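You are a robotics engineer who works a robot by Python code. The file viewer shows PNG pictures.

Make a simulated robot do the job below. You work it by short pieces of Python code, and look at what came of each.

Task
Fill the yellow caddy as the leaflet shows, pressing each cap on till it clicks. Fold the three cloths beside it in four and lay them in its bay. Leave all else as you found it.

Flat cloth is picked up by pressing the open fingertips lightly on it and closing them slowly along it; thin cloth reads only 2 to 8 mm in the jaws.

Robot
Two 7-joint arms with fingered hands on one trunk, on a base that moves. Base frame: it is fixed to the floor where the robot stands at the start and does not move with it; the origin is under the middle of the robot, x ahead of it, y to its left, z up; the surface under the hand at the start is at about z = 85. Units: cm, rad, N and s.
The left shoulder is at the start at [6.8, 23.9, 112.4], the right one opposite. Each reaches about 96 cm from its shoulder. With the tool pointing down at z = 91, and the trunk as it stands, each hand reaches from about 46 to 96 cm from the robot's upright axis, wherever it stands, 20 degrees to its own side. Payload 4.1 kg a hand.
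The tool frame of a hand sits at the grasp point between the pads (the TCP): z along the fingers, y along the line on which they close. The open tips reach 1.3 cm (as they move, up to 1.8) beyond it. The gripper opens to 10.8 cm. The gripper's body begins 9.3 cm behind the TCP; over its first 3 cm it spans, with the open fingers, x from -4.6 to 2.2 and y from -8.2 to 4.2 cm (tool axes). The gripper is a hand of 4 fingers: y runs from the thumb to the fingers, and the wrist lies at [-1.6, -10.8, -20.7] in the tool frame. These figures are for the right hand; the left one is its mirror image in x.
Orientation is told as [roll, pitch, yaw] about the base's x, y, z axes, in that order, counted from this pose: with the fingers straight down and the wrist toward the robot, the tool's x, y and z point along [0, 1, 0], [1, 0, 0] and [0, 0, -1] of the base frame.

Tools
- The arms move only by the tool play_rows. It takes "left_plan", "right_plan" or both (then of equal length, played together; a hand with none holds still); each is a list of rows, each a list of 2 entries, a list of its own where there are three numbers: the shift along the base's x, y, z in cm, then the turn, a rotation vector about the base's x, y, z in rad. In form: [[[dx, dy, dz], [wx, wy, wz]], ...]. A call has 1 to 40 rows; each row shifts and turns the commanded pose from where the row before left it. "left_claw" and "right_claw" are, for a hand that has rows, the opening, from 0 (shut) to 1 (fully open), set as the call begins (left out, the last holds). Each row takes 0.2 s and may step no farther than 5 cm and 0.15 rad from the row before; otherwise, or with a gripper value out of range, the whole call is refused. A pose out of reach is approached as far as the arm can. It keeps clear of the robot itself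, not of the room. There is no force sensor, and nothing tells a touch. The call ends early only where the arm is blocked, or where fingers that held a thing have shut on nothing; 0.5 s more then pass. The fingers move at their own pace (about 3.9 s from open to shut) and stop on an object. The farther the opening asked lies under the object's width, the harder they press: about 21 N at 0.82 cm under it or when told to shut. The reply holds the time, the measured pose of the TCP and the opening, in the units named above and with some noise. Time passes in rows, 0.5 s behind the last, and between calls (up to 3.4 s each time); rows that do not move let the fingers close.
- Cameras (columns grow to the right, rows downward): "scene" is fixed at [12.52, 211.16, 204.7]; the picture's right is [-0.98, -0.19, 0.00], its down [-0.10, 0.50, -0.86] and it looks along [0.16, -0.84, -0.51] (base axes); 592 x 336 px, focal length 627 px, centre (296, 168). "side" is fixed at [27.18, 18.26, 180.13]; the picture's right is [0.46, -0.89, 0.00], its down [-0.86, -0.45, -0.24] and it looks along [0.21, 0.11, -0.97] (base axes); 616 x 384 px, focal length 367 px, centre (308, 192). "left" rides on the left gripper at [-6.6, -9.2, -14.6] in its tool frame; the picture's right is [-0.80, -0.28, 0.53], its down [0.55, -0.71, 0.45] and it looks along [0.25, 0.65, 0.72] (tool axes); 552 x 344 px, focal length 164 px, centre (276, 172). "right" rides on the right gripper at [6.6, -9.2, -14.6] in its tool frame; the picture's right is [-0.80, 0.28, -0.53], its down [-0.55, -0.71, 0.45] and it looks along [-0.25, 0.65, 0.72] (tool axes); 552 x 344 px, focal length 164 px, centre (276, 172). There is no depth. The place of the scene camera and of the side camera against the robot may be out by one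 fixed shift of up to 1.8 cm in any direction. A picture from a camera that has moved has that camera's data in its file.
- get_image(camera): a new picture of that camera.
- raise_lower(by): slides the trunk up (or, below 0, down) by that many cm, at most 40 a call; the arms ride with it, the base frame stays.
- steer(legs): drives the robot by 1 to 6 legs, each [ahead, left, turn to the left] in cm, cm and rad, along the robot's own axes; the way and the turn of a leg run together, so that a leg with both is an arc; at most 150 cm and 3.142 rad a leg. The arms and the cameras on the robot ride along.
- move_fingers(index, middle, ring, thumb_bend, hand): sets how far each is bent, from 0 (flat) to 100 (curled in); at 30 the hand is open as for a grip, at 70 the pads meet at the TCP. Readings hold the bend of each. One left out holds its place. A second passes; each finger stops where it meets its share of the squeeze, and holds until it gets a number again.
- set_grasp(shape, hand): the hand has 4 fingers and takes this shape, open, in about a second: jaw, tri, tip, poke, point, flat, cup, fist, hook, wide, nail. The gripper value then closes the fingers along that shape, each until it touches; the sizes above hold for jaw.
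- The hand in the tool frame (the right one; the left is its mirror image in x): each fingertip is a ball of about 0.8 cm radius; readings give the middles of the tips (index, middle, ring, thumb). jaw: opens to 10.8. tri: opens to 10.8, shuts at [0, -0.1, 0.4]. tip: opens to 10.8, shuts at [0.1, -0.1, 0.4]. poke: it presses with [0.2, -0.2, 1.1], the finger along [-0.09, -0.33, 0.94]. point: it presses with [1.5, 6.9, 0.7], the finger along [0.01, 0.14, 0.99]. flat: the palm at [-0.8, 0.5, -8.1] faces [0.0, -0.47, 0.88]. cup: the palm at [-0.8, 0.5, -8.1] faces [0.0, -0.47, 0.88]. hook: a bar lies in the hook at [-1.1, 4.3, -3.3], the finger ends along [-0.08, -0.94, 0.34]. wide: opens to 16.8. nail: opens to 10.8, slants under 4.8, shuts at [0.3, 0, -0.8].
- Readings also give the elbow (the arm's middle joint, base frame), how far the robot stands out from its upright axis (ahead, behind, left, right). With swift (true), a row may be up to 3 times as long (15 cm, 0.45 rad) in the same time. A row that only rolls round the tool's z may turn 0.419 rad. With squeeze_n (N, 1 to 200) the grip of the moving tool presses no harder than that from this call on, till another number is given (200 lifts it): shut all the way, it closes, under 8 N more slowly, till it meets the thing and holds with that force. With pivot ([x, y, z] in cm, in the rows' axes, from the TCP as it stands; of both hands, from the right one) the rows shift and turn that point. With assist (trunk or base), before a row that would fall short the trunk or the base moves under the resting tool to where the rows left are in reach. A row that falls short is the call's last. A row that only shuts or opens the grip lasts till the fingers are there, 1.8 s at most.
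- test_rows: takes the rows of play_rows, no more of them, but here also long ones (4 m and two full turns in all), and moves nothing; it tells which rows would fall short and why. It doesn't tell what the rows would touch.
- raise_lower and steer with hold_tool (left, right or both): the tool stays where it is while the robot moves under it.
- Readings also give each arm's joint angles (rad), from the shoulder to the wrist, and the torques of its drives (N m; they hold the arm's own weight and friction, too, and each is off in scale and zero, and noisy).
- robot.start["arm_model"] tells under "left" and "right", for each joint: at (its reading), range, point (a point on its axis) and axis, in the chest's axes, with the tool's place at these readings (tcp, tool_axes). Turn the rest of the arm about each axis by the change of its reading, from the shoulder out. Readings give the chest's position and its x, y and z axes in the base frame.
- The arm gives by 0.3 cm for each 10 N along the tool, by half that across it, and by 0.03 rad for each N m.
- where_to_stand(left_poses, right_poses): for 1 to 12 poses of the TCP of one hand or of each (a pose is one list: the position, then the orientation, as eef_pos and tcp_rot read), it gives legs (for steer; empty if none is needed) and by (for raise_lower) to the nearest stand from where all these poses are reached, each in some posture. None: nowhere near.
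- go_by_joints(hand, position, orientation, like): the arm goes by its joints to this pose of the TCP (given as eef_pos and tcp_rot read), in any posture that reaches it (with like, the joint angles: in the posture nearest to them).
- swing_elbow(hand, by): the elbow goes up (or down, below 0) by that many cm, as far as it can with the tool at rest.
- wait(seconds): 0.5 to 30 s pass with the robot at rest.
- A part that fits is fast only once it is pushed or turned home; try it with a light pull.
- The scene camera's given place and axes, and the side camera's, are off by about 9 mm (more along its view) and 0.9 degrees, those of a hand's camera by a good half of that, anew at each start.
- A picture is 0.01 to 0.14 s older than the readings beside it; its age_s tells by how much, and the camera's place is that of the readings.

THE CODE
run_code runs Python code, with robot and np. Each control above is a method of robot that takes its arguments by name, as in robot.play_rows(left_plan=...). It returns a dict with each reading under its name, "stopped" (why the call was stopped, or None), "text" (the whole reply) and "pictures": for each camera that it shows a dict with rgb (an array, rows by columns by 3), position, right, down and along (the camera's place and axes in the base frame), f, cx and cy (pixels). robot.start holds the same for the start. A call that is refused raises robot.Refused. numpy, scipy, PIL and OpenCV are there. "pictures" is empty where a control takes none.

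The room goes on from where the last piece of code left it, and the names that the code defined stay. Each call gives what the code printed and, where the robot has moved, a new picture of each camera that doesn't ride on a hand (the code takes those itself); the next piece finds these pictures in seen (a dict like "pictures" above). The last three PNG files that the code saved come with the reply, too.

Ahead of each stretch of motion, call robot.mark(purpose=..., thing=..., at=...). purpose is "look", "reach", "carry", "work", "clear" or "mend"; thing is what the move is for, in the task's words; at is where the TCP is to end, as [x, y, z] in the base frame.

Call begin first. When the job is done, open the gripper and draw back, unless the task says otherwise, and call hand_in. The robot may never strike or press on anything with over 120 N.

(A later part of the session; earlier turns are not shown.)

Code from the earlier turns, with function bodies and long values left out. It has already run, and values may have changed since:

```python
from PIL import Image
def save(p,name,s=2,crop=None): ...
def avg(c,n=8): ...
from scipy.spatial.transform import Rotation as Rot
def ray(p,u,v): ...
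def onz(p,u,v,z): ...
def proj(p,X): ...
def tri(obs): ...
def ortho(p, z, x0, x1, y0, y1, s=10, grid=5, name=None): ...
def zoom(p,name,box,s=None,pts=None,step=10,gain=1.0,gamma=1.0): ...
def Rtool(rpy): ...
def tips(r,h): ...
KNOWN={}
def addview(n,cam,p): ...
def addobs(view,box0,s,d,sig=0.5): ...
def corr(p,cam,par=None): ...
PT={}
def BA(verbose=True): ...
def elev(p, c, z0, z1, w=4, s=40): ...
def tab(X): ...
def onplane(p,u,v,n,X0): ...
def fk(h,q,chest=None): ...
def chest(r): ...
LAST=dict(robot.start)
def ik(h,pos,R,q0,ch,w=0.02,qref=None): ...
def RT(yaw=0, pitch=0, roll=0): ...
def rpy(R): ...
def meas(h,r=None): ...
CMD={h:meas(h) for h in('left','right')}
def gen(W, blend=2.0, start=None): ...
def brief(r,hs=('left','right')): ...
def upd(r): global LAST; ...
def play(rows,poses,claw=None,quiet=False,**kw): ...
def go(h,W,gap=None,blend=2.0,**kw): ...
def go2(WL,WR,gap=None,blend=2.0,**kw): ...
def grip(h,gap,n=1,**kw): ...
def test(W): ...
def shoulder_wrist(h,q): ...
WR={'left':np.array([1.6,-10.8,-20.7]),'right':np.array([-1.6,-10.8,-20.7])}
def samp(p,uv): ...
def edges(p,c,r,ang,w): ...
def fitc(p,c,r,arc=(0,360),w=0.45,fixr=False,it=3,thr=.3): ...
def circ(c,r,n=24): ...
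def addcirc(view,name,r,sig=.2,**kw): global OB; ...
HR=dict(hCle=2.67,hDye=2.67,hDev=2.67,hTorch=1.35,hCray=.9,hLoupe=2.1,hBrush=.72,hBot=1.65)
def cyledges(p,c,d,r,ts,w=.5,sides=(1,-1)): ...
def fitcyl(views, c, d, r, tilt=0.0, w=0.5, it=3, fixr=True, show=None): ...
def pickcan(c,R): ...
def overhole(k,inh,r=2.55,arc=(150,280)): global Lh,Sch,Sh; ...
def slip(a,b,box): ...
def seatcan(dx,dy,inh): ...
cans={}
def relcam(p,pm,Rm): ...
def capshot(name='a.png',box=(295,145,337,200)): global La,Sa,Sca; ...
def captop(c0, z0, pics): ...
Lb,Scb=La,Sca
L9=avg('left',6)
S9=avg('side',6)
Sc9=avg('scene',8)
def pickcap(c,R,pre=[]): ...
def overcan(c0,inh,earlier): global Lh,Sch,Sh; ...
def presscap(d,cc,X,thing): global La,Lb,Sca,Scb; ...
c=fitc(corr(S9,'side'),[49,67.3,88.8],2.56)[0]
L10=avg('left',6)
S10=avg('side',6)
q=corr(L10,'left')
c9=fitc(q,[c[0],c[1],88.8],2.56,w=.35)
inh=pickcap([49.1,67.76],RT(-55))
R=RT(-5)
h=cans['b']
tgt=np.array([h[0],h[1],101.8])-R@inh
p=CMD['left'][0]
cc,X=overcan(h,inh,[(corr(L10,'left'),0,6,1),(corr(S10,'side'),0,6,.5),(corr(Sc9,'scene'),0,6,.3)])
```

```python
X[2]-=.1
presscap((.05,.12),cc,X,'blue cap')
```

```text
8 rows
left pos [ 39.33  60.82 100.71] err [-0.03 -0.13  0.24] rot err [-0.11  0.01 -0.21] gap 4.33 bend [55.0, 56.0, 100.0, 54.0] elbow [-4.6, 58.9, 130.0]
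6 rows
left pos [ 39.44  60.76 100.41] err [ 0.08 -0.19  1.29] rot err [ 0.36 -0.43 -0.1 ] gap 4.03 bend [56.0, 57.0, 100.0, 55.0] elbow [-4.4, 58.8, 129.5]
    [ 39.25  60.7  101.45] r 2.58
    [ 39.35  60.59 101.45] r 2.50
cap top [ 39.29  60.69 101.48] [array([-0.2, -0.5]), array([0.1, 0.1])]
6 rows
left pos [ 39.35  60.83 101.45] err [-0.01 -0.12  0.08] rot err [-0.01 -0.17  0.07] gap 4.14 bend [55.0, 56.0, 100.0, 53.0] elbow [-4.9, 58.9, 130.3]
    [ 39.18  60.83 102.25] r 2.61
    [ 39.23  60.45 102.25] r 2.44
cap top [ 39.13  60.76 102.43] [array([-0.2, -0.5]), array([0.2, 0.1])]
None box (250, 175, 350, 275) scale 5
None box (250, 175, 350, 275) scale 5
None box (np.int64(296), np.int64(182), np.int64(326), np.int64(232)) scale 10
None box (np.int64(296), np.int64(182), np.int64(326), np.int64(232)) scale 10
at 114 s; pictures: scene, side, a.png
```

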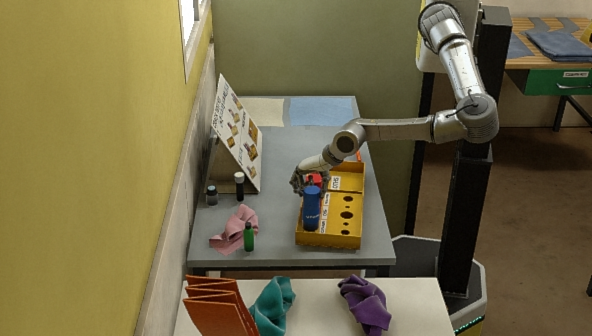

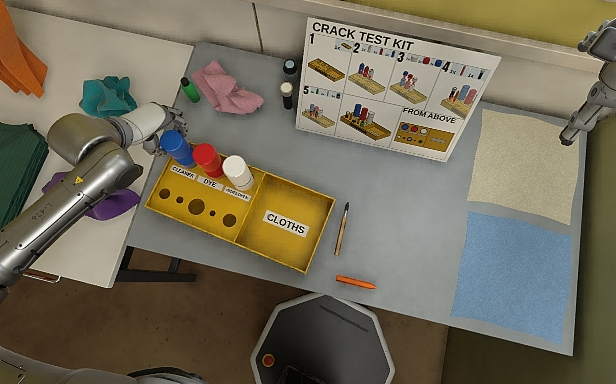

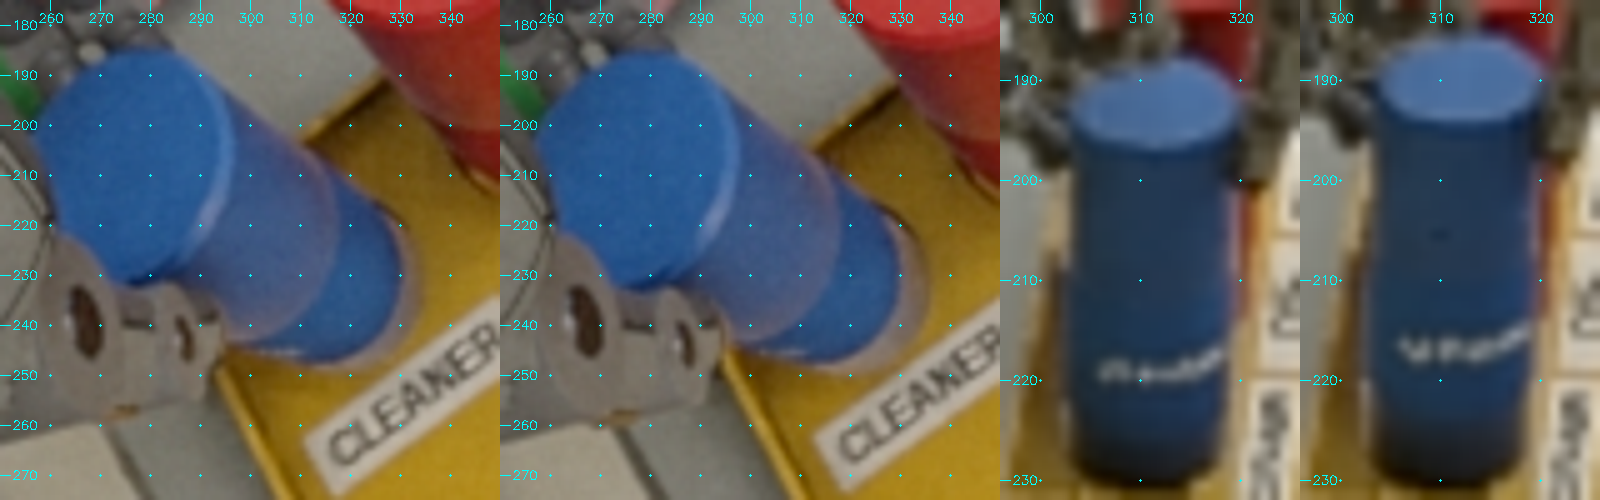

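```python
p=CMD['left'][0]
go('left',[(p-[0,0,1.15],None,.6)])
BA()
Sx=avg('side',12);qs=corr(Sx,'side')
a=ortho(qs,85.7,26,52,0,24,40,2);b=ortho(corr(L9,'left'),85.6,26,52,0,24,40,2)
Image.fromarray(np.hstack([a,b])).save('a.png')
for k in HR: print(k,PT[k])
p=CMD['left'][0]
for th in (30,40):
    print('tilt',th)
    test({'left':[(p+[0,0,5],None),([45,45,106],RT(-8)),([46,25,98],RT(0,0,10)),([38,10,95],RT(10,0,25)),([31.2,6.6,92],RT(13,0,th)),([31.2,6.6,86],RT(13,0,th)),
      ([31.2,6.6,96],RT(13,0,th)),([32,30,101],RT(5,0,-10)),([29,52,101],RT(15,0,th-90)),([28.8,57.3,97],RT(15,0,th-90)),([28.8,57.3,92],RT(15,0,th-90))]});
```

```text
4 rows
left pos [ 39.32  60.82 100.54] err [-0.04 -0.13  0.32] rot err [ 0.09 -0.3   0.07] gap 4.18 bend [55.0, 56.0, 100.0, 54.0] elbow [-4.8, 58.7, 129.7]
cost 43.12803926604338 380
scene [-0.85 -0.41 -0.73] [-0.95  0.86 -2.24]
side [-0.03  0.22  0.64] [-1.67  1.07  0.04]
left [-0.58 -0.09 -0.26] [-0.17 -0.55  0.66]
right [-0.18  0.06  0.08] [0.28 0.35 0.4 ]
hCle [39.44 60.74 88.85]
hDye [40.09 53.06 88.84]
hDev [40.74 45.38 88.84]
hTorch [28.51 61.6  88.84]
hCray [28.89 57.37 88.84]
hLoupe [29.28 52.67 88.84]
hBrush [29.64 48.18 88.85]
hBot [30.04 43.5  88.83]
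tilt 30
left hand would fall short: row 8, 9, 10, 11 (row 8: joint 4 at its end (1 is at the shoulder); short by 8.2 cm and 0.244 rad; another posture of the arm reaches the last pose; with assist the robot looks for a place from which the rows are in reach)
left fingertips at the last pose, as now bent (base frame): [[31.7, 57.1, 92.6], [31.4, 58.1, 90.9], [26.5, 64.4, 93.2], [25.7, 56.3, 91.6]]
tilt 40
left hand would fall short: row 8, 9, 10, 11 (row 8: joint 4 at its end (1 is at the shoulder); short by 7.5 cm and 0.262 rad; another posture of the arm reaches the last pose; with assist the robot looks for a place from which the rows are in reach)
left fingertips at the last pose, as now bent (base frame): [[31.7, 57.0, 92.5], [31.3, 58.3, 91.0], [26.6, 64.1, 94.5], [25.6, 56.4, 91.6]]
at 115 s; pictures: scene, side, a.png
```

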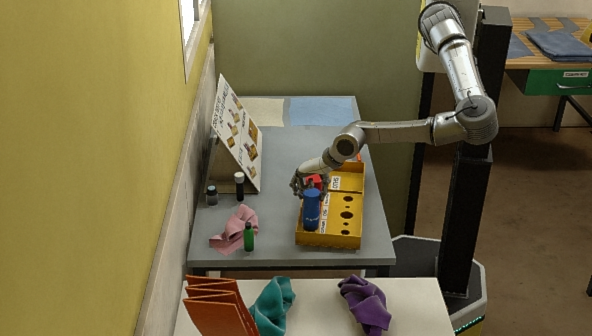

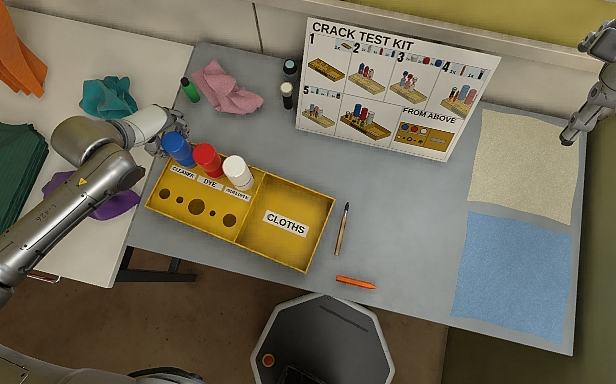

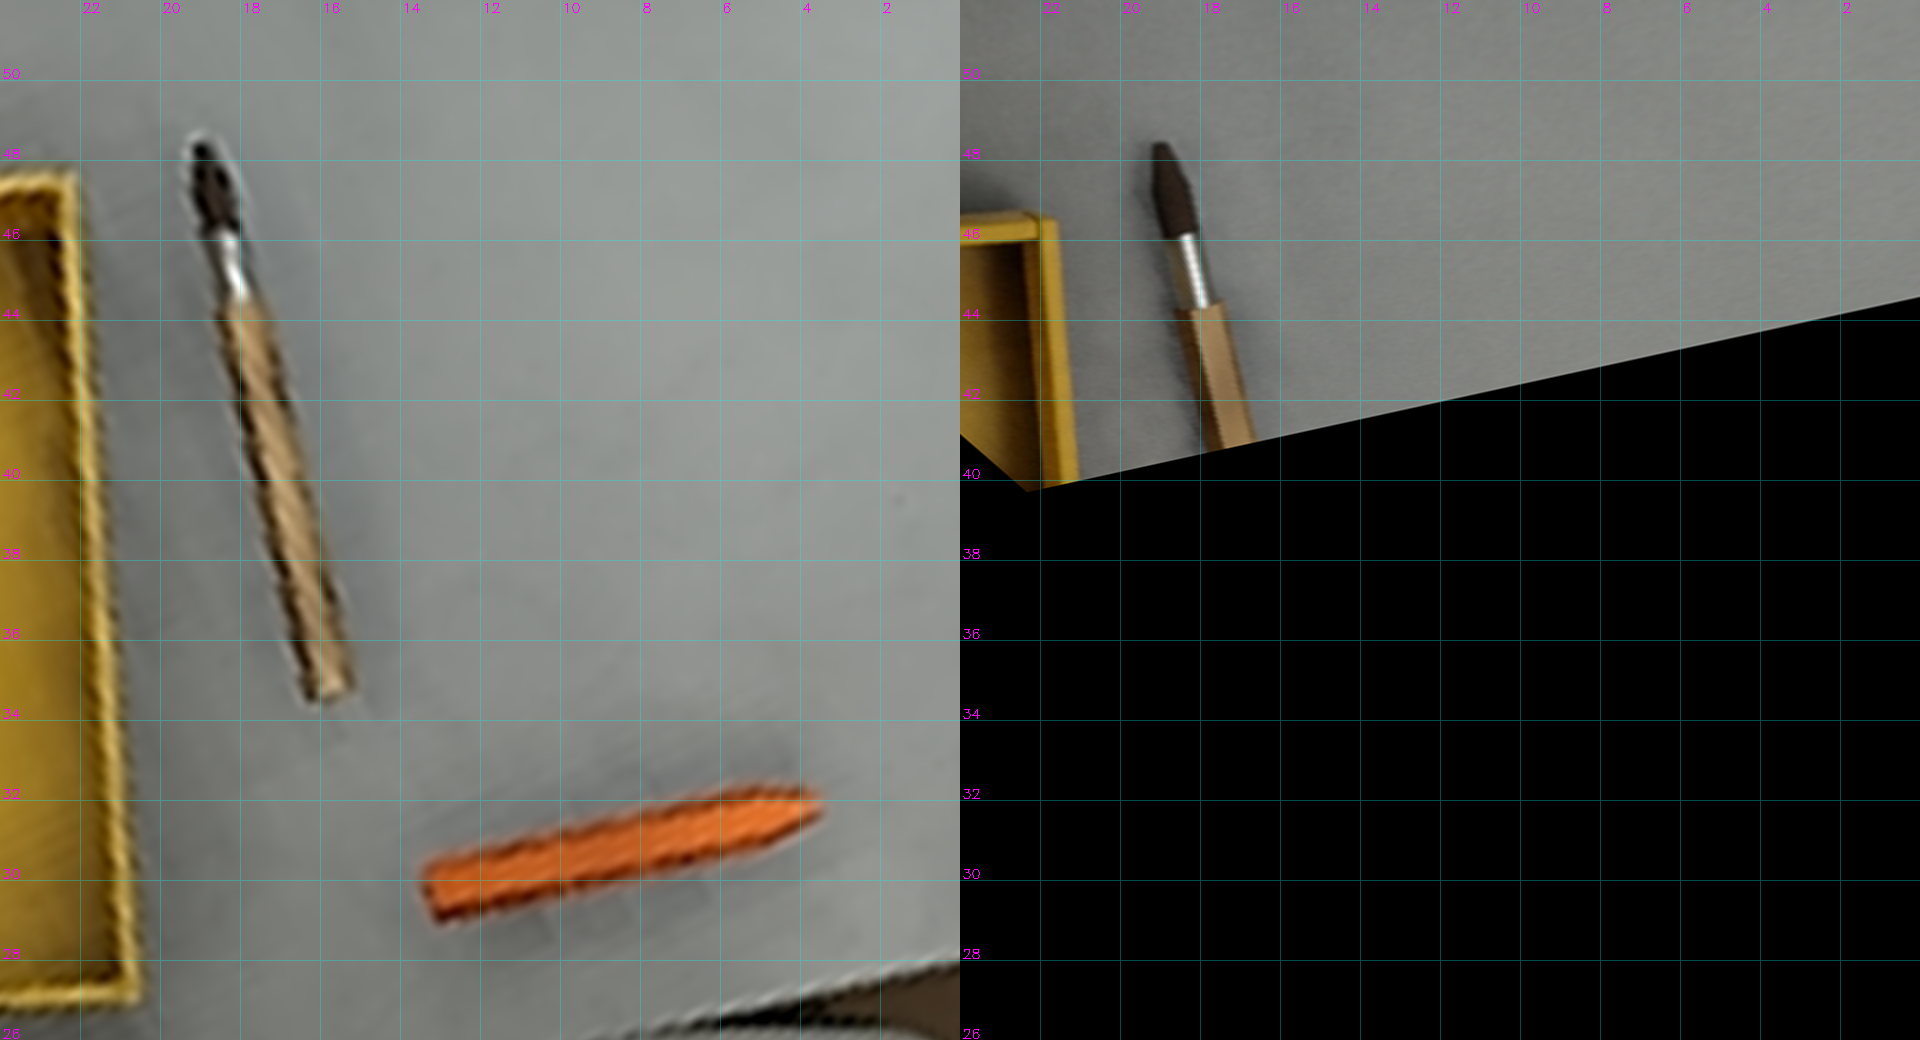

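```python
SHO={'left':np.array([6.52,23.39,1.14]),'right':np.array([6.52,-23.7,1.1])}
def chk(W,blend=2.0):
    rows,poses=gen(W,blend);c,Rc=chest(LAST);a={}
    for h in W:
        d=[np.linalg.norm(p+R@WR[h]-(c+Rc@SHO[h])) for p,R in poses[h]]
        print(h,len(rows[h]),'rows; wrist distance %.1f..%.1f'%(min(d),max(d)),'max step %.2f %.3f'%(max(np.linalg.norm(r[0]) for r in rows[h]),max(np.linalg.norm(r[1]) for r in rows[h])))
        k=int(np.ceil(len(rows[h])/40));L=poses[h][::k]+([poses[h][-1]] if (len(poses[h])-1)%k else [])
        a[h+'_plan']=[[(L[i+1][0]-L[i][0]).tolist(),Rot.from_matrix(L[i+1][1]@L[i][1].T).as_rotvec().tolist()] for i in range(len(L)-1)]
    t=robot.test_rows(**a)['text'];ok='every row is in reach' in t
    print('in reach' if ok else t);return ok
def cgo(h,W,gap=None,blend=2.0,**kw):
    if not chk({h:W},blend): raise RuntimeError('out of reach')
    return go(h,W,gap,blend,**kw)
print({k:PT[k] for k in ['yNL','yNR','bNL','crTip','brTip','cFR']})
cb_=np.array([29.7,13.3,85.7]);ct_=np.array([31.9,3.45,85.7]);cd=(ct_-cb_)/np.linalg.norm(ct_-cb_)
g=cb_+6.7*cd;Rc_=RT(12.6,0,40)
p=CMD['left'][0]
robot.mark(purpose='reach',thing='crayon',at=g.tolist())
cgo('left',[(p,None,1,.1,3),(p+[0,0,5.5],None,2.5),([45,47,106],RT(-8),4),([47,26,99],RT(0,0,8),4.5),([38,10,94],RT(10,0,28),4),(g+[0,0,5.5],Rc_,2.5)],gap=7.6,blend=2.5)
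r=upd(robot.set_grasp(shape='tip',hand='left'));print(r['left_fingertips'],r['left_bend'],r['left_finger_gap'],r['left_joint angles'])
L11=avg('left',6);S11=avg('side',6);Sc11=avg('scene',8)
zoom(L11,'a.png',(140,60,552,344),s=3,gamma=.8,step=20,pts=proj(corr(L11,'left'),np.vstack([[cb_,ct_,g],tips(LAST,'left')])));
zoom(Sc11,'b.png',(300,80,460,200),s=7,gamma=.8,pts=proj(corr(Sc11,'scene'),tips(LAST,'left')));
```

```text
{'yNL': array([63.31, -9.06, 84.64]), 'yNR': array([ 69.3 , -35.47,  84.66]), 'bNL': array([ 34.  , -16.04,  84.62]), 'crTip': array([32.07,  3.52, 85.51]), 'brTip': array([48.51, 18.95, 85.14]), 'cFR': array([46.71, 22.07, 89.77])}
left 25 rows; wrist distance 36.4..50.3 max step 4.38 0.080
in reach
25 rows
left pos [31.14  6.69 91.27] err [-0.02 -0.07  0.07] rot err [ 0.14 -0.14 -0.11] gap 7.51 bend [42.0, 42.0, 95.0, 44.0] elbow [5.1, 20.3, 103.2]
[[0.09, 6.11, 0.27], [0.94, -0.32, -4.89], [2.73, -0.75, -6.04], [0.75, -6.05, 0.22]] [31.0, 92.0, 95.0, 33.0] 9.88 [-0.084, -0.019, -1.15, 1.681, -0.974, -1.997, 0.848]
a.png box (140, 60, 552, 344) scale 3
b.png box (300, 80, 460, 200) scale 7
at 123 s; pictures: scene, side, a.png, b.png
```

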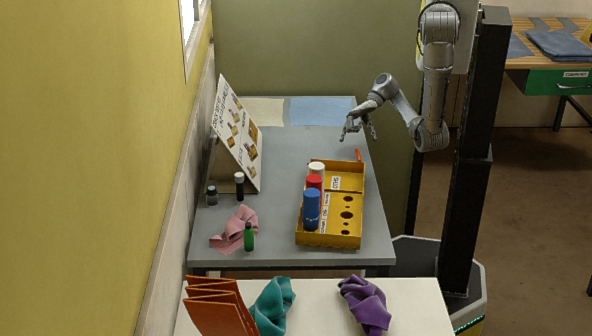

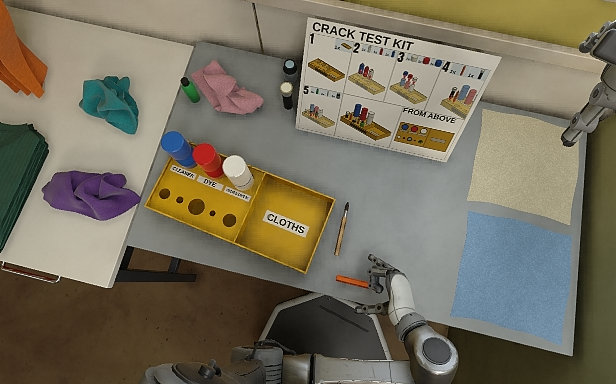

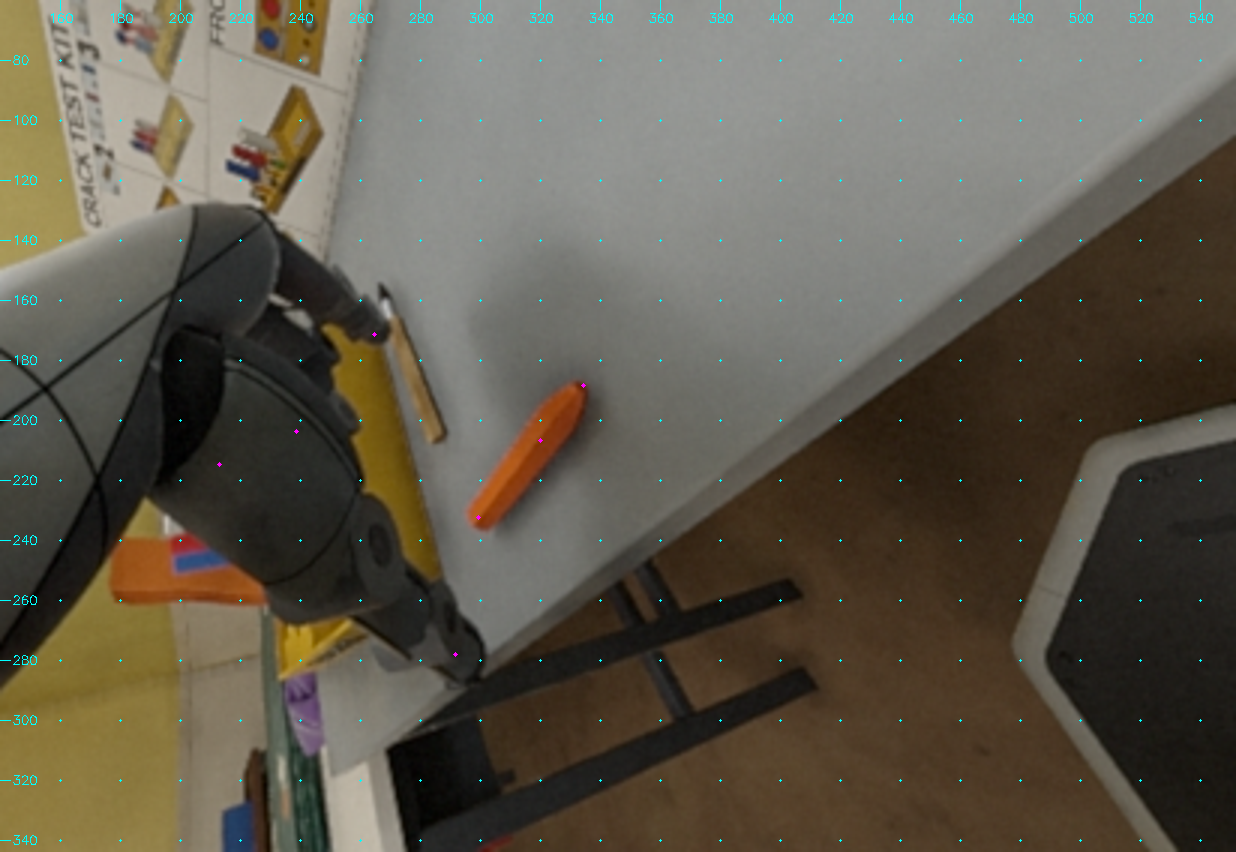

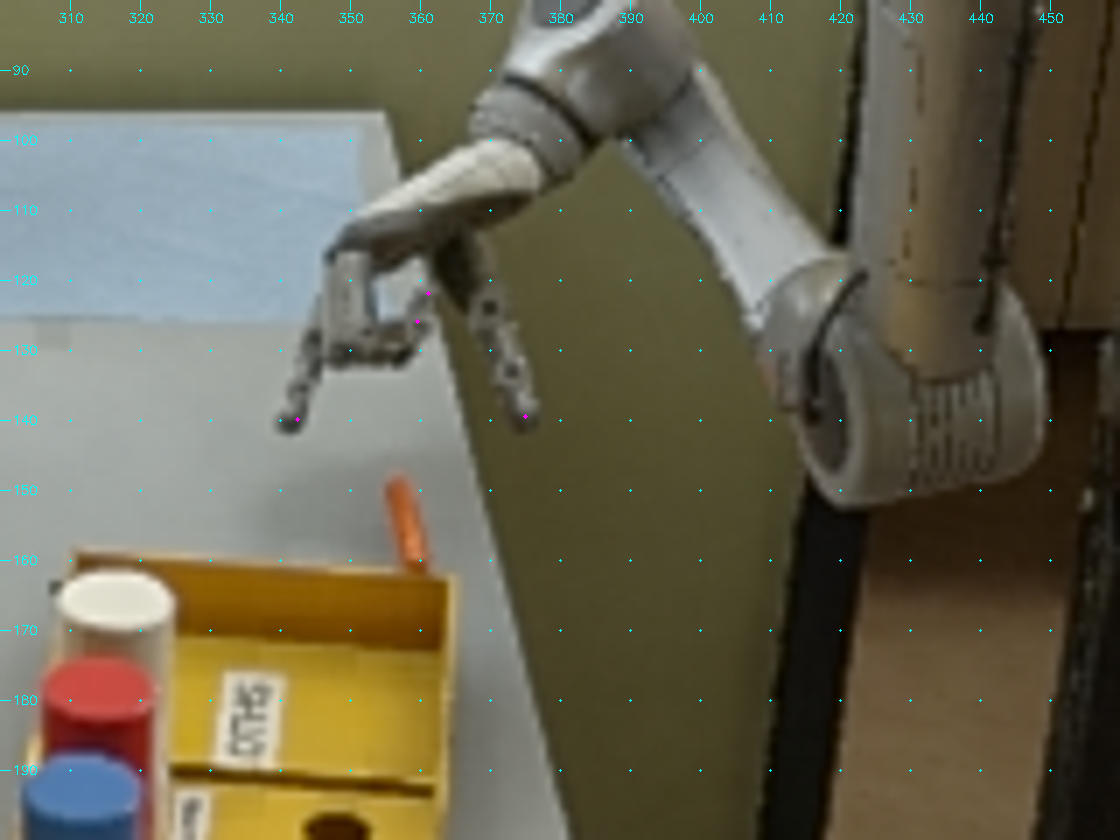

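```python
T11=tips(LAST,'left')
a=zoom(S11,None,(330,245,400,320),s=10,gamma=.8,pts=proj(corr(S11,'side'),T11),step=5)
b=zoom(Sc11,None,(330,105,405,180),s=10,gamma=.8,pts=proj(corr(Sc11,'scene'),T11),step=5)
Image.fromarray(np.hstack([a,b])).save('a.png')
zoom(L11,'b.png',(240,145,350,300),s=7,gamma=.6,pts=proj(corr(L11,'left'),T11));
```

```text
None box (330, 245, 400, 320) scale 10
None box (330, 105, 405, 180) scale 10
b.png box (240, 145, 350, 300) scale 7
at 123 s; pictures: a.png, b.png
```

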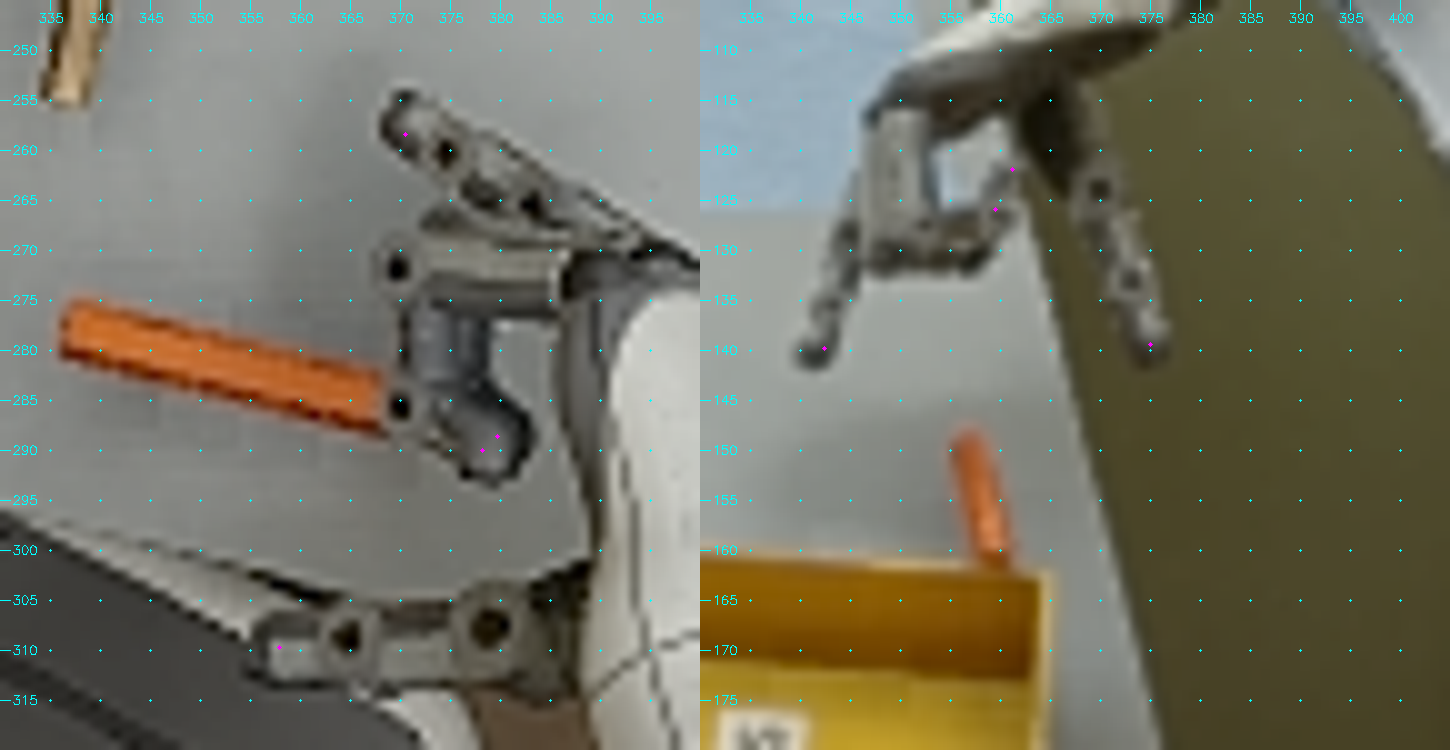

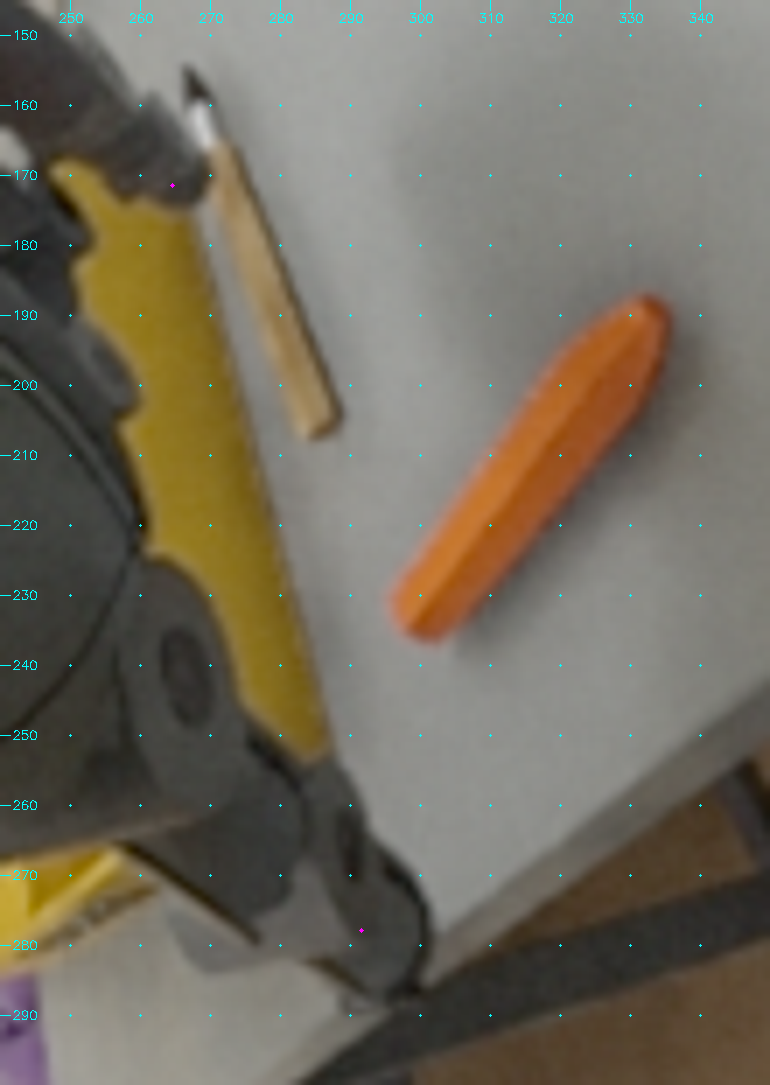

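```python
addview('side11','side',S11);addview('scene11','scene',Sc11);addview('left11','left',L11)
KNOWN['Li11']=(T11[0],.08);KNOWN['Lt11']=(T11[3],.08)
addobs('side11',(330,245),10,dict(Li11=(412,128),Lt11=(285,648)),.5)
addobs('scene11',(330,105),10,dict(Li11=(117,346),Lt11=(449,343)),.4)
addobs('left11',(240,145),7,dict(Li11=(172,180),Lt11=(368,932)),1.0)
addobs('left11',(240,145),7,dict(brTip=(188,66)),.8)
BA()
print({k:PT[k] for k in ['yNL','yNR','bNL','crTip','brTip','cFR','hCray']})
c,d,r=fitcyl([(corr(L11,'left'),-6,1,1),(corr(Sx,'side'),-6,1,1),(corr(Sc9,'scene'),-2,1,.3)],g,cd,.72,tilt=.02,w=.3,fixr=False)
a=ortho(corr(Sx,'side'),c[2],27,35,2,15,60,1);b=ortho(corr(L11,'left'),c[2],27,35,2,15,60,1)
Image.fromarray(np.hstack([a,b])).save('a.png')
```

```text
cost 45.605862303854714 400
scene [-0.88 -0.38 -0.69] [-1.03  0.74 -2.24]
side [0.05 0.26 0.66] [-1.77  1.2   0.05]
left [-0.57 -0.09 -0.24] [-0.19 -0.55  0.63]
right [-0.22  0.08  0.12] [0.26 0.33 0.34]
{'yNL': array([63.27, -9.04, 84.67]), 'yNR': array([ 69.23, -35.46,  84.68]), 'bNL': array([ 33.95, -15.99,  84.64]), 'crTip': array([32.04,  3.56, 85.52]), 'brTip': array([48.49, 19.  , 85.3 ]), 'cFR': array([46.7 , 22.08, 89.8 ]), 'hCray': array([28.88, 57.38, 88.87])}
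cyl [31.27  6.78 85.51] dir [0.234, -0.972, -0.0] r 0.68 res [np.float64(0.018), np.float64(0.099), np.float64(0.051)] [50, 50, 46]
at 123 s; pictures: a.png
```

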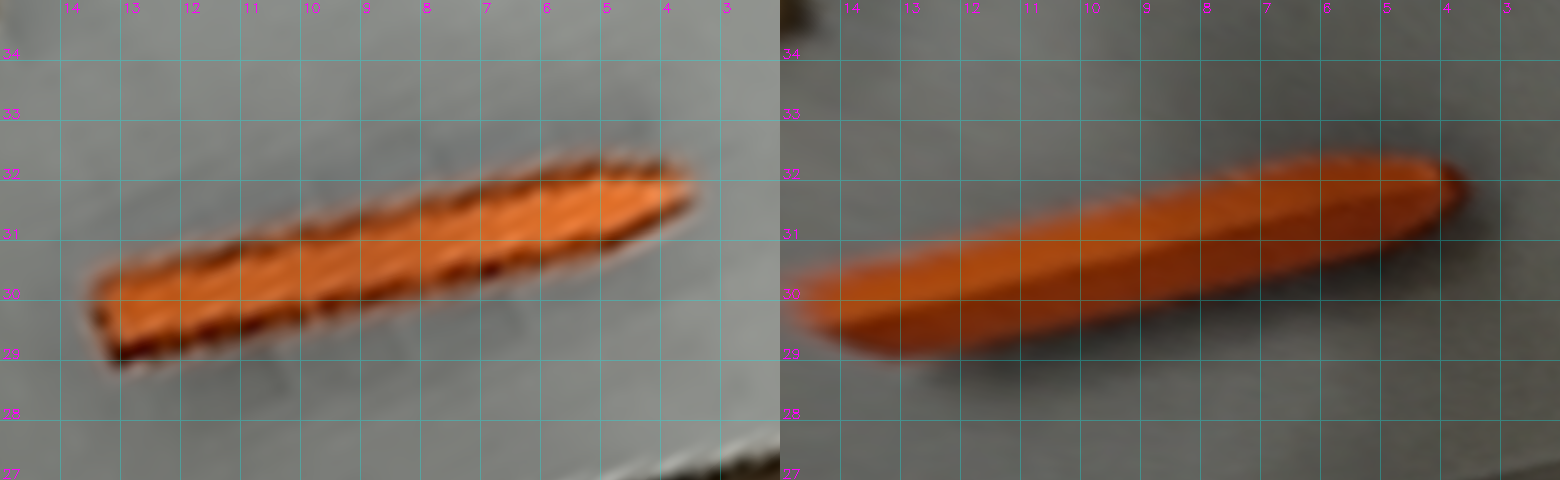

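```python
cb_=np.array([29.72,13.35,85.5]);cd=np.array([.228,-.974,0]);g=cb_+6.8*cd;Rc_=RT(13.2,0,40)
tgt=g+[0,0,.2]-Rc_@[0,0,.38]
cgo('left',[(tgt+[0,0,2],Rc_,.7),(tgt,Rc_,.5)],gap=3.2)
print(LAST['left_fingertips'],tips(LAST,'left'),LAST['left_joint torques'])
L12=avg('left',4);Sc12=avg('scene',8)
a=zoom(L12,None,(230,150,350,290),s=6,gamma=.7,pts=proj(corr(L12,'left'),tips(LAST,'left')));b=zoom(Sc12,None,(330,110,400,180),s=12,gamma=.8)
Image.fromarray(np.hstack([a,b])).save('a.png')
```

```text
left 11 rows; wrist distance 48.9..53.0 max step 0.67 0.002
in reach
11 rows
left pos [31.36  6.38 86.17] err [ 0.03 -0.11  0.18] rot err [ 0.31 -0.34 -0.08] gap 3.15 bend [58.0, 93.0, 95.0, 58.0] elbow [4.8, 19.9, 103.2]
[[0.04, 2.29, 0.4], [0.88, -0.4, -5.11], [2.73, -0.75, -6.04], [0.18, -2.47, 0.28]] [[33.53  7.18 85.91]
 [31.54  3.72 90.64]
 [31.    4.43 92.54]
 [28.88  6.13 86.06]] [2.39, -7.71, -1.37, 7.1, -0.57, 0.32, 0.18]
None box (230, 150, 350, 290) scale 6
None box (330, 110, 400, 180) scale 12
at 126 s; pictures: scene, side, a.png
```

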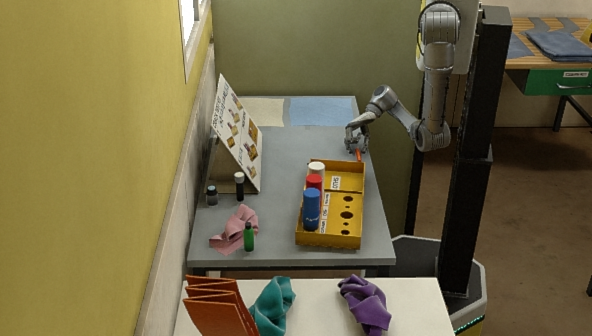

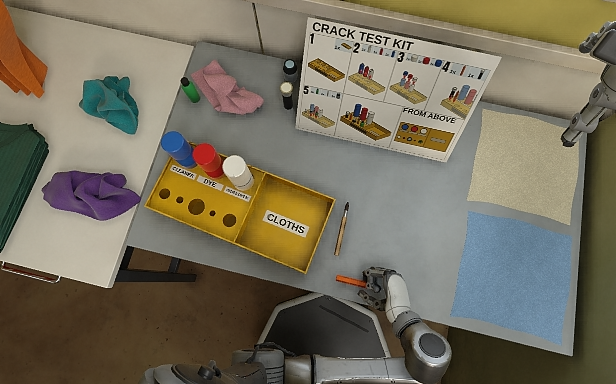

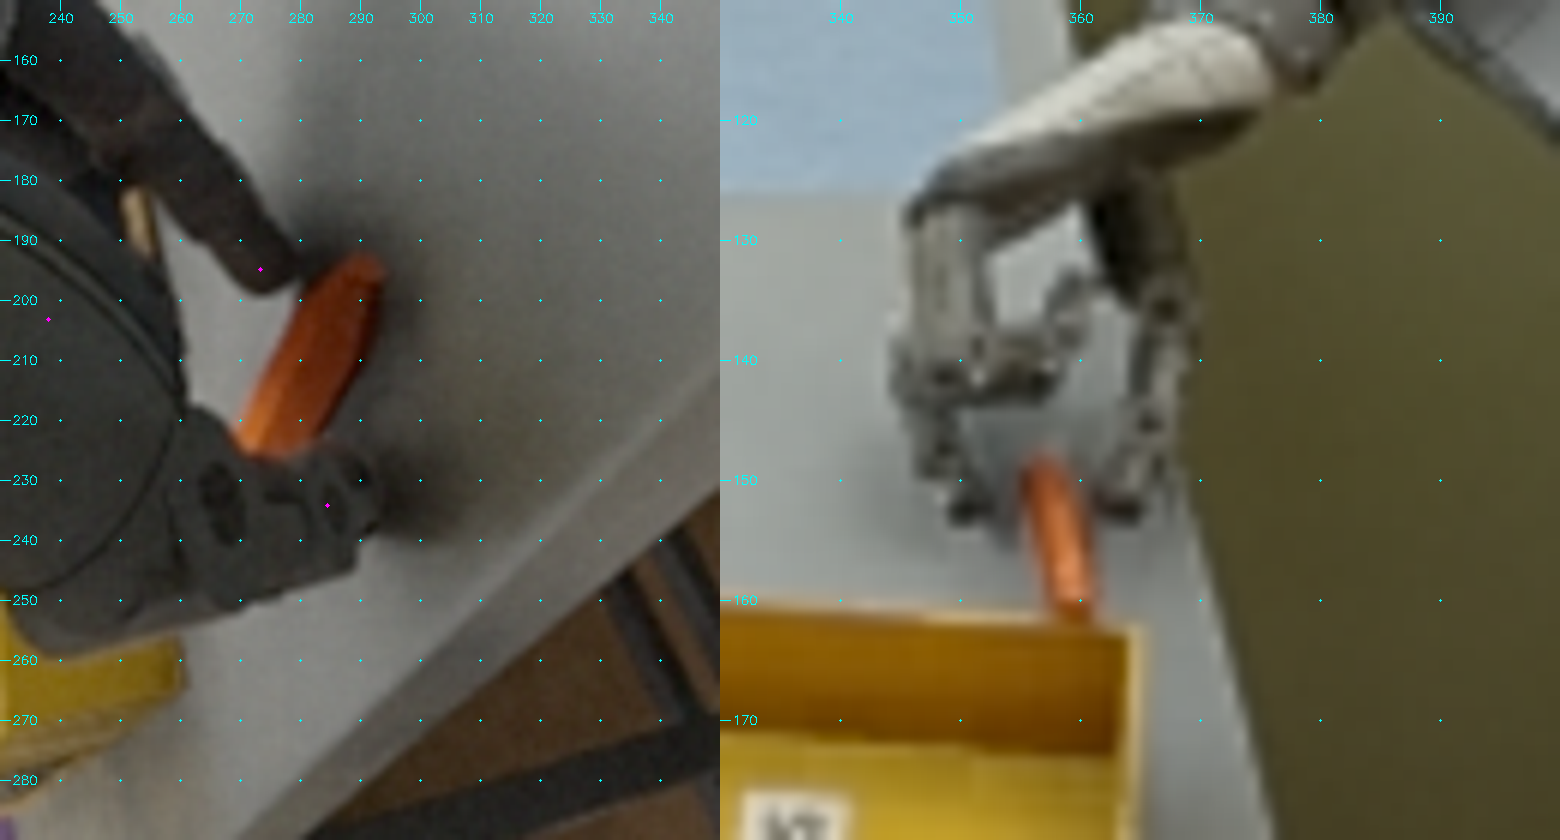

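```python
go('left',[(CMD['left'][0]-[0,0,.3],None,.3)],blend=1)
print(LAST['left_fingertips'],tips(LAST,'left'),LAST['left_joint torques'])
```

```text
2 rows
left pos [31.36  6.36 86.12] err [ 0.03 -0.13  0.43] rot err [ 0.45 -0.19 -0.08] gap 3.33 bend [58.0, 93.0, 95.0, 58.0] elbow [4.81, 19.8, 103.2]
[[0.04, 2.29, 0.4], [0.92, -0.38, -5.0], [2.73, -0.75, -6.04], [0.18, -2.47, 0.28]] [[33.53  7.16 85.85]
 [31.54  3.8  90.52]
 [31.02  4.4  92.49]
 [28.88  6.11 86.01]] [1.52, -8.19, -1.13, 4.94, 0.77, 1.12, 0.49]
at 127 s; pictures: scene, side
```

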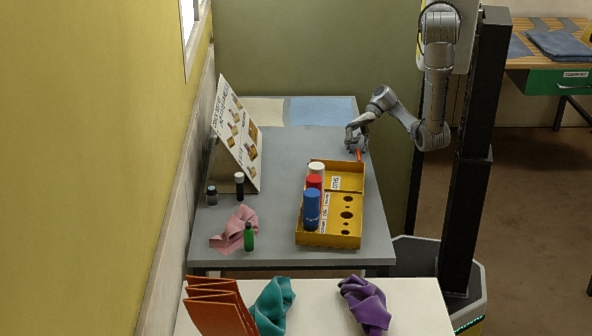

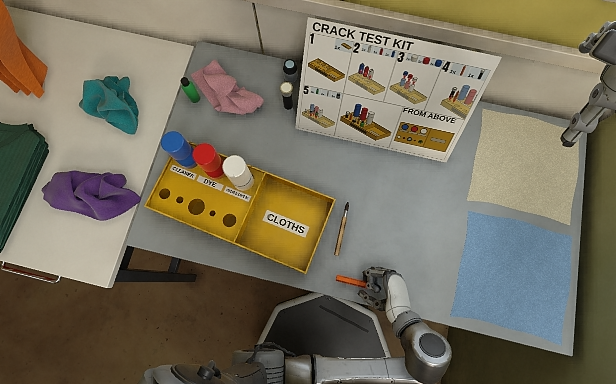

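```python
p=CMD['left'][0]
go('left',[(p+[0,0,.28],None,.3)],blend=1,gap=0,squeeze_n=9)
grip('left',0,1)
print(LAST['left_fingertips'],tips(LAST,'left'))
L13=avg('left',4);pg,Rg=meas('left')
robot.mark(purpose='carry',thing='crayon',at=[28.9,57.4,92.3])
p=CMD['left'][0]
go('left',[(p+[0,0,1.5],None,.8),(p+[1,0,5],None,2)])
print(LAST['left_fingertips'])
L14=avg('left',4);Sc14=avg('scene',8);S14=avg('side',8)
a=zoom(L13,None,(240,170,320,260),s=7,gamma=.7);b=zoom(L14,None,(240,170,320,260),s=7,gamma=.7);c=zoom(Sc14,None,(330,100,400,170),s=9,gamma=.8)
Image.fromarray(np.hstack([a,b,c])).save('a.png')
```

```text
2 rows
left pos [31.39  6.38 86.2 ] err [ 0.06 -0.11  0.23] rot err [ 0.28 -0.23 -0.19] gap 2.29 bend [59.0, 93.0, 95.0, 62.0] elbow [4.8, 19.9, 103.2]
1 rows
left pos [31.4   6.33 86.29] err [ 0.07 -0.16  0.32] rot err [ 0.28 -0.23 -0.19] gap 0.07 bend [62.0, 93.0, 95.0, 68.0] elbow [4.8, 19.8, 103.2]
[[0.01, 1.3, 0.64], [0.82, -0.48, -5.11], [2.73, -0.75, -6.04], [-0.03, -1.47, 0.34]] [[32.57  7.03 85.81]
 [31.51  3.61 90.72]
 [31.05  4.38 92.66]
 [29.92  6.19 86.  ]]
6 rows
left pos [32.35  6.41 90.97] err [ 0.02 -0.08 -0.  ] rot err [ 0.24 -0.06 -0.08] gap 0.0 bend [69.0, 93.0, 95.0, 70.0] elbow [6.6, 20.1, 103.2]
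[[-0.22, 0.38, 0.37], [0.82, -0.48, -5.11], [2.71, -0.63, -5.97], [-0.02, -0.91, 0.45]]
None box (240, 170, 320, 260) scale 7
None box (240, 170, 320, 260) scale 7
None box (330, 100, 400, 170) scale 9
at 130 s; pictures: scene, side, a.png
```

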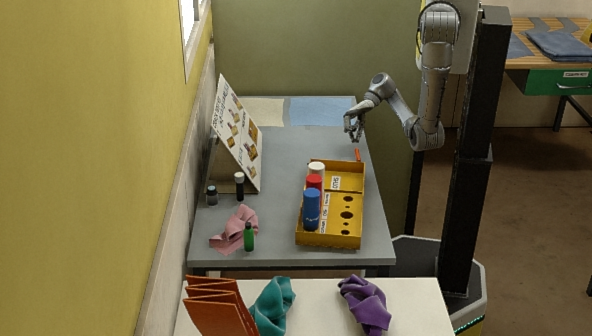

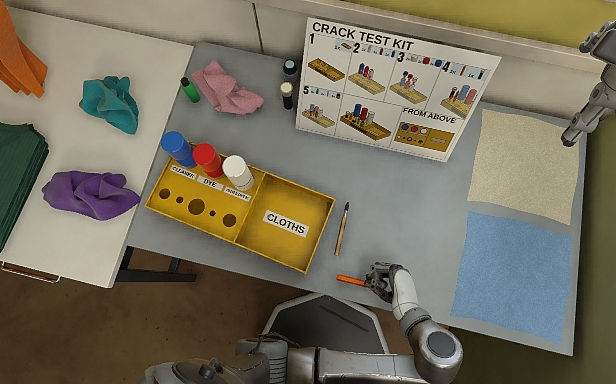

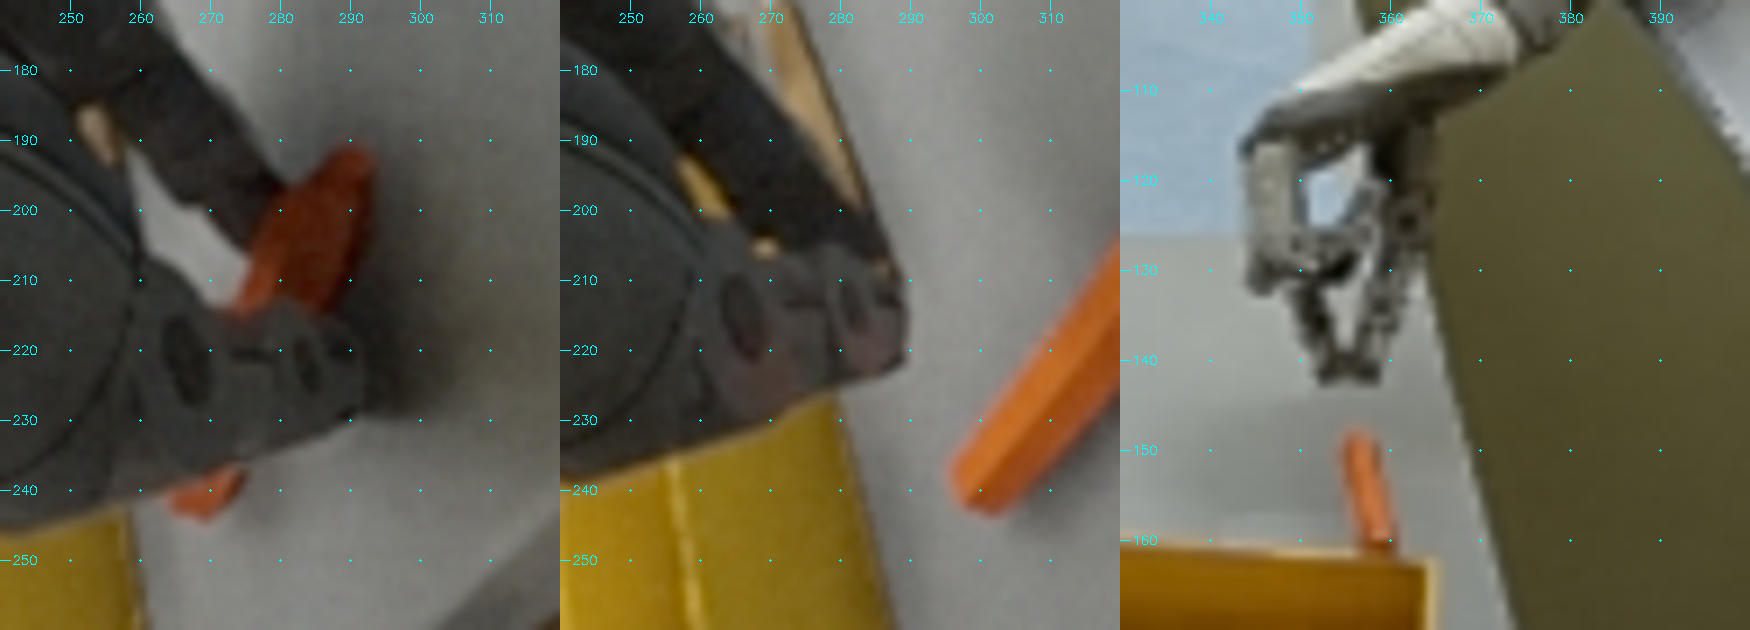

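```python
ZT=85.0
KNOWN['yNL']=(np.array([63.1,-8.95,85.1]),np.array([5,5,.1]));KNOWN['bNL']=(np.array([33.9,-15.9,85.1]),np.array([5,5,.1]))
BA()
c,d,r=fitcyl([(corr(L14,'left'),-6,1,1),(corr(Sc14,'scene'),-2,1,.3),(corr(S14,'side'),-6,-2,.6)],g,cd,.7,tilt=.03,w=.3)
robot.mark(purpose='mend',thing='crayon',at=g.tolist())
r=upd(robot.set_grasp(shape='nail',hand='left'));print(r['left_fingertips'],r['left_bend'],r['left_finger_gap'])
Rc_=RT(13.4)
cgo('left',[([c[0],c[1],88.3],Rc_,2,.06)],gap=2.7)
print(LAST['left_fingertips'],tips(LAST,'left'),LAST['left_joint angles'])
L15=avg('left',4);Sc15=avg('scene',10);S15=avg('side',8)
a=zoom(L15,None,(210,140,350,290),s=5,gamma=.7,pts=proj(corr(L15,'left'),tips(LAST,'left')));b=zoom(Sc15,None,(325,95,400,170),s=10,gamma=.8,pts=proj(corr(Sc15,'scene'),tips(LAST,'left')))
Image.fromarray(np.hstack([a,b])).save('a.png')
```

```text
cost 47.89938444415902 406
scene [-0.81 -0.37 -0.68] [-1.05  0.91 -2.17]
side [0.11 0.15 0.65] [-1.6   1.28  0.05]
left [-0.55 -0.09 -0.26] [-0.23 -0.57  0.57]
right [-0.18  0.1   0.15] [0.23 0.32 0.29]
cyl [31.41  6.76 85.67] dir [0.218, -0.975, 0.032] r 0.70 res [np.float64(0.007), np.float64(0.099), np.float64(0.127)] [50, 50, 50]
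[[-0.02, 6.03, 0.44], [0.82, -0.48, -5.11], [2.71, -0.63, -5.97], [0.76, -5.74, 0.36]] [31.0, 93.0, 95.0, 31.0] 10.06
left 14 rows; wrist distance 40.2..49.8 max step 0.24 0.058
in reach
14 rows
left pos [31.38  6.69 88.4 ] err [-0.03 -0.07  0.1 ] rot err [0.14 0.15 0.18] gap 2.74 bend [70.0, 93.0, 95.0, 30.0] elbow [-2.5, 29.7, 104.6]
[[-0.2, 2.1, -0.88], [0.82, -0.48, -5.11], [2.7, -0.77, -5.97], [0.01, -2.16, -0.92]] [[33.47  6.99 89.28]
 [30.73  7.36 93.51]
 [30.01  9.12 94.38]
 [29.28  6.19 89.32]] [-0.278, 0.232, -1.051, 2.035, -0.716, -1.456, 1.199]
None box (210, 140, 350, 290) scale 5
None box (325, 95, 400, 170) scale 10
at 135 s; pictures: scene, side, a.png
```

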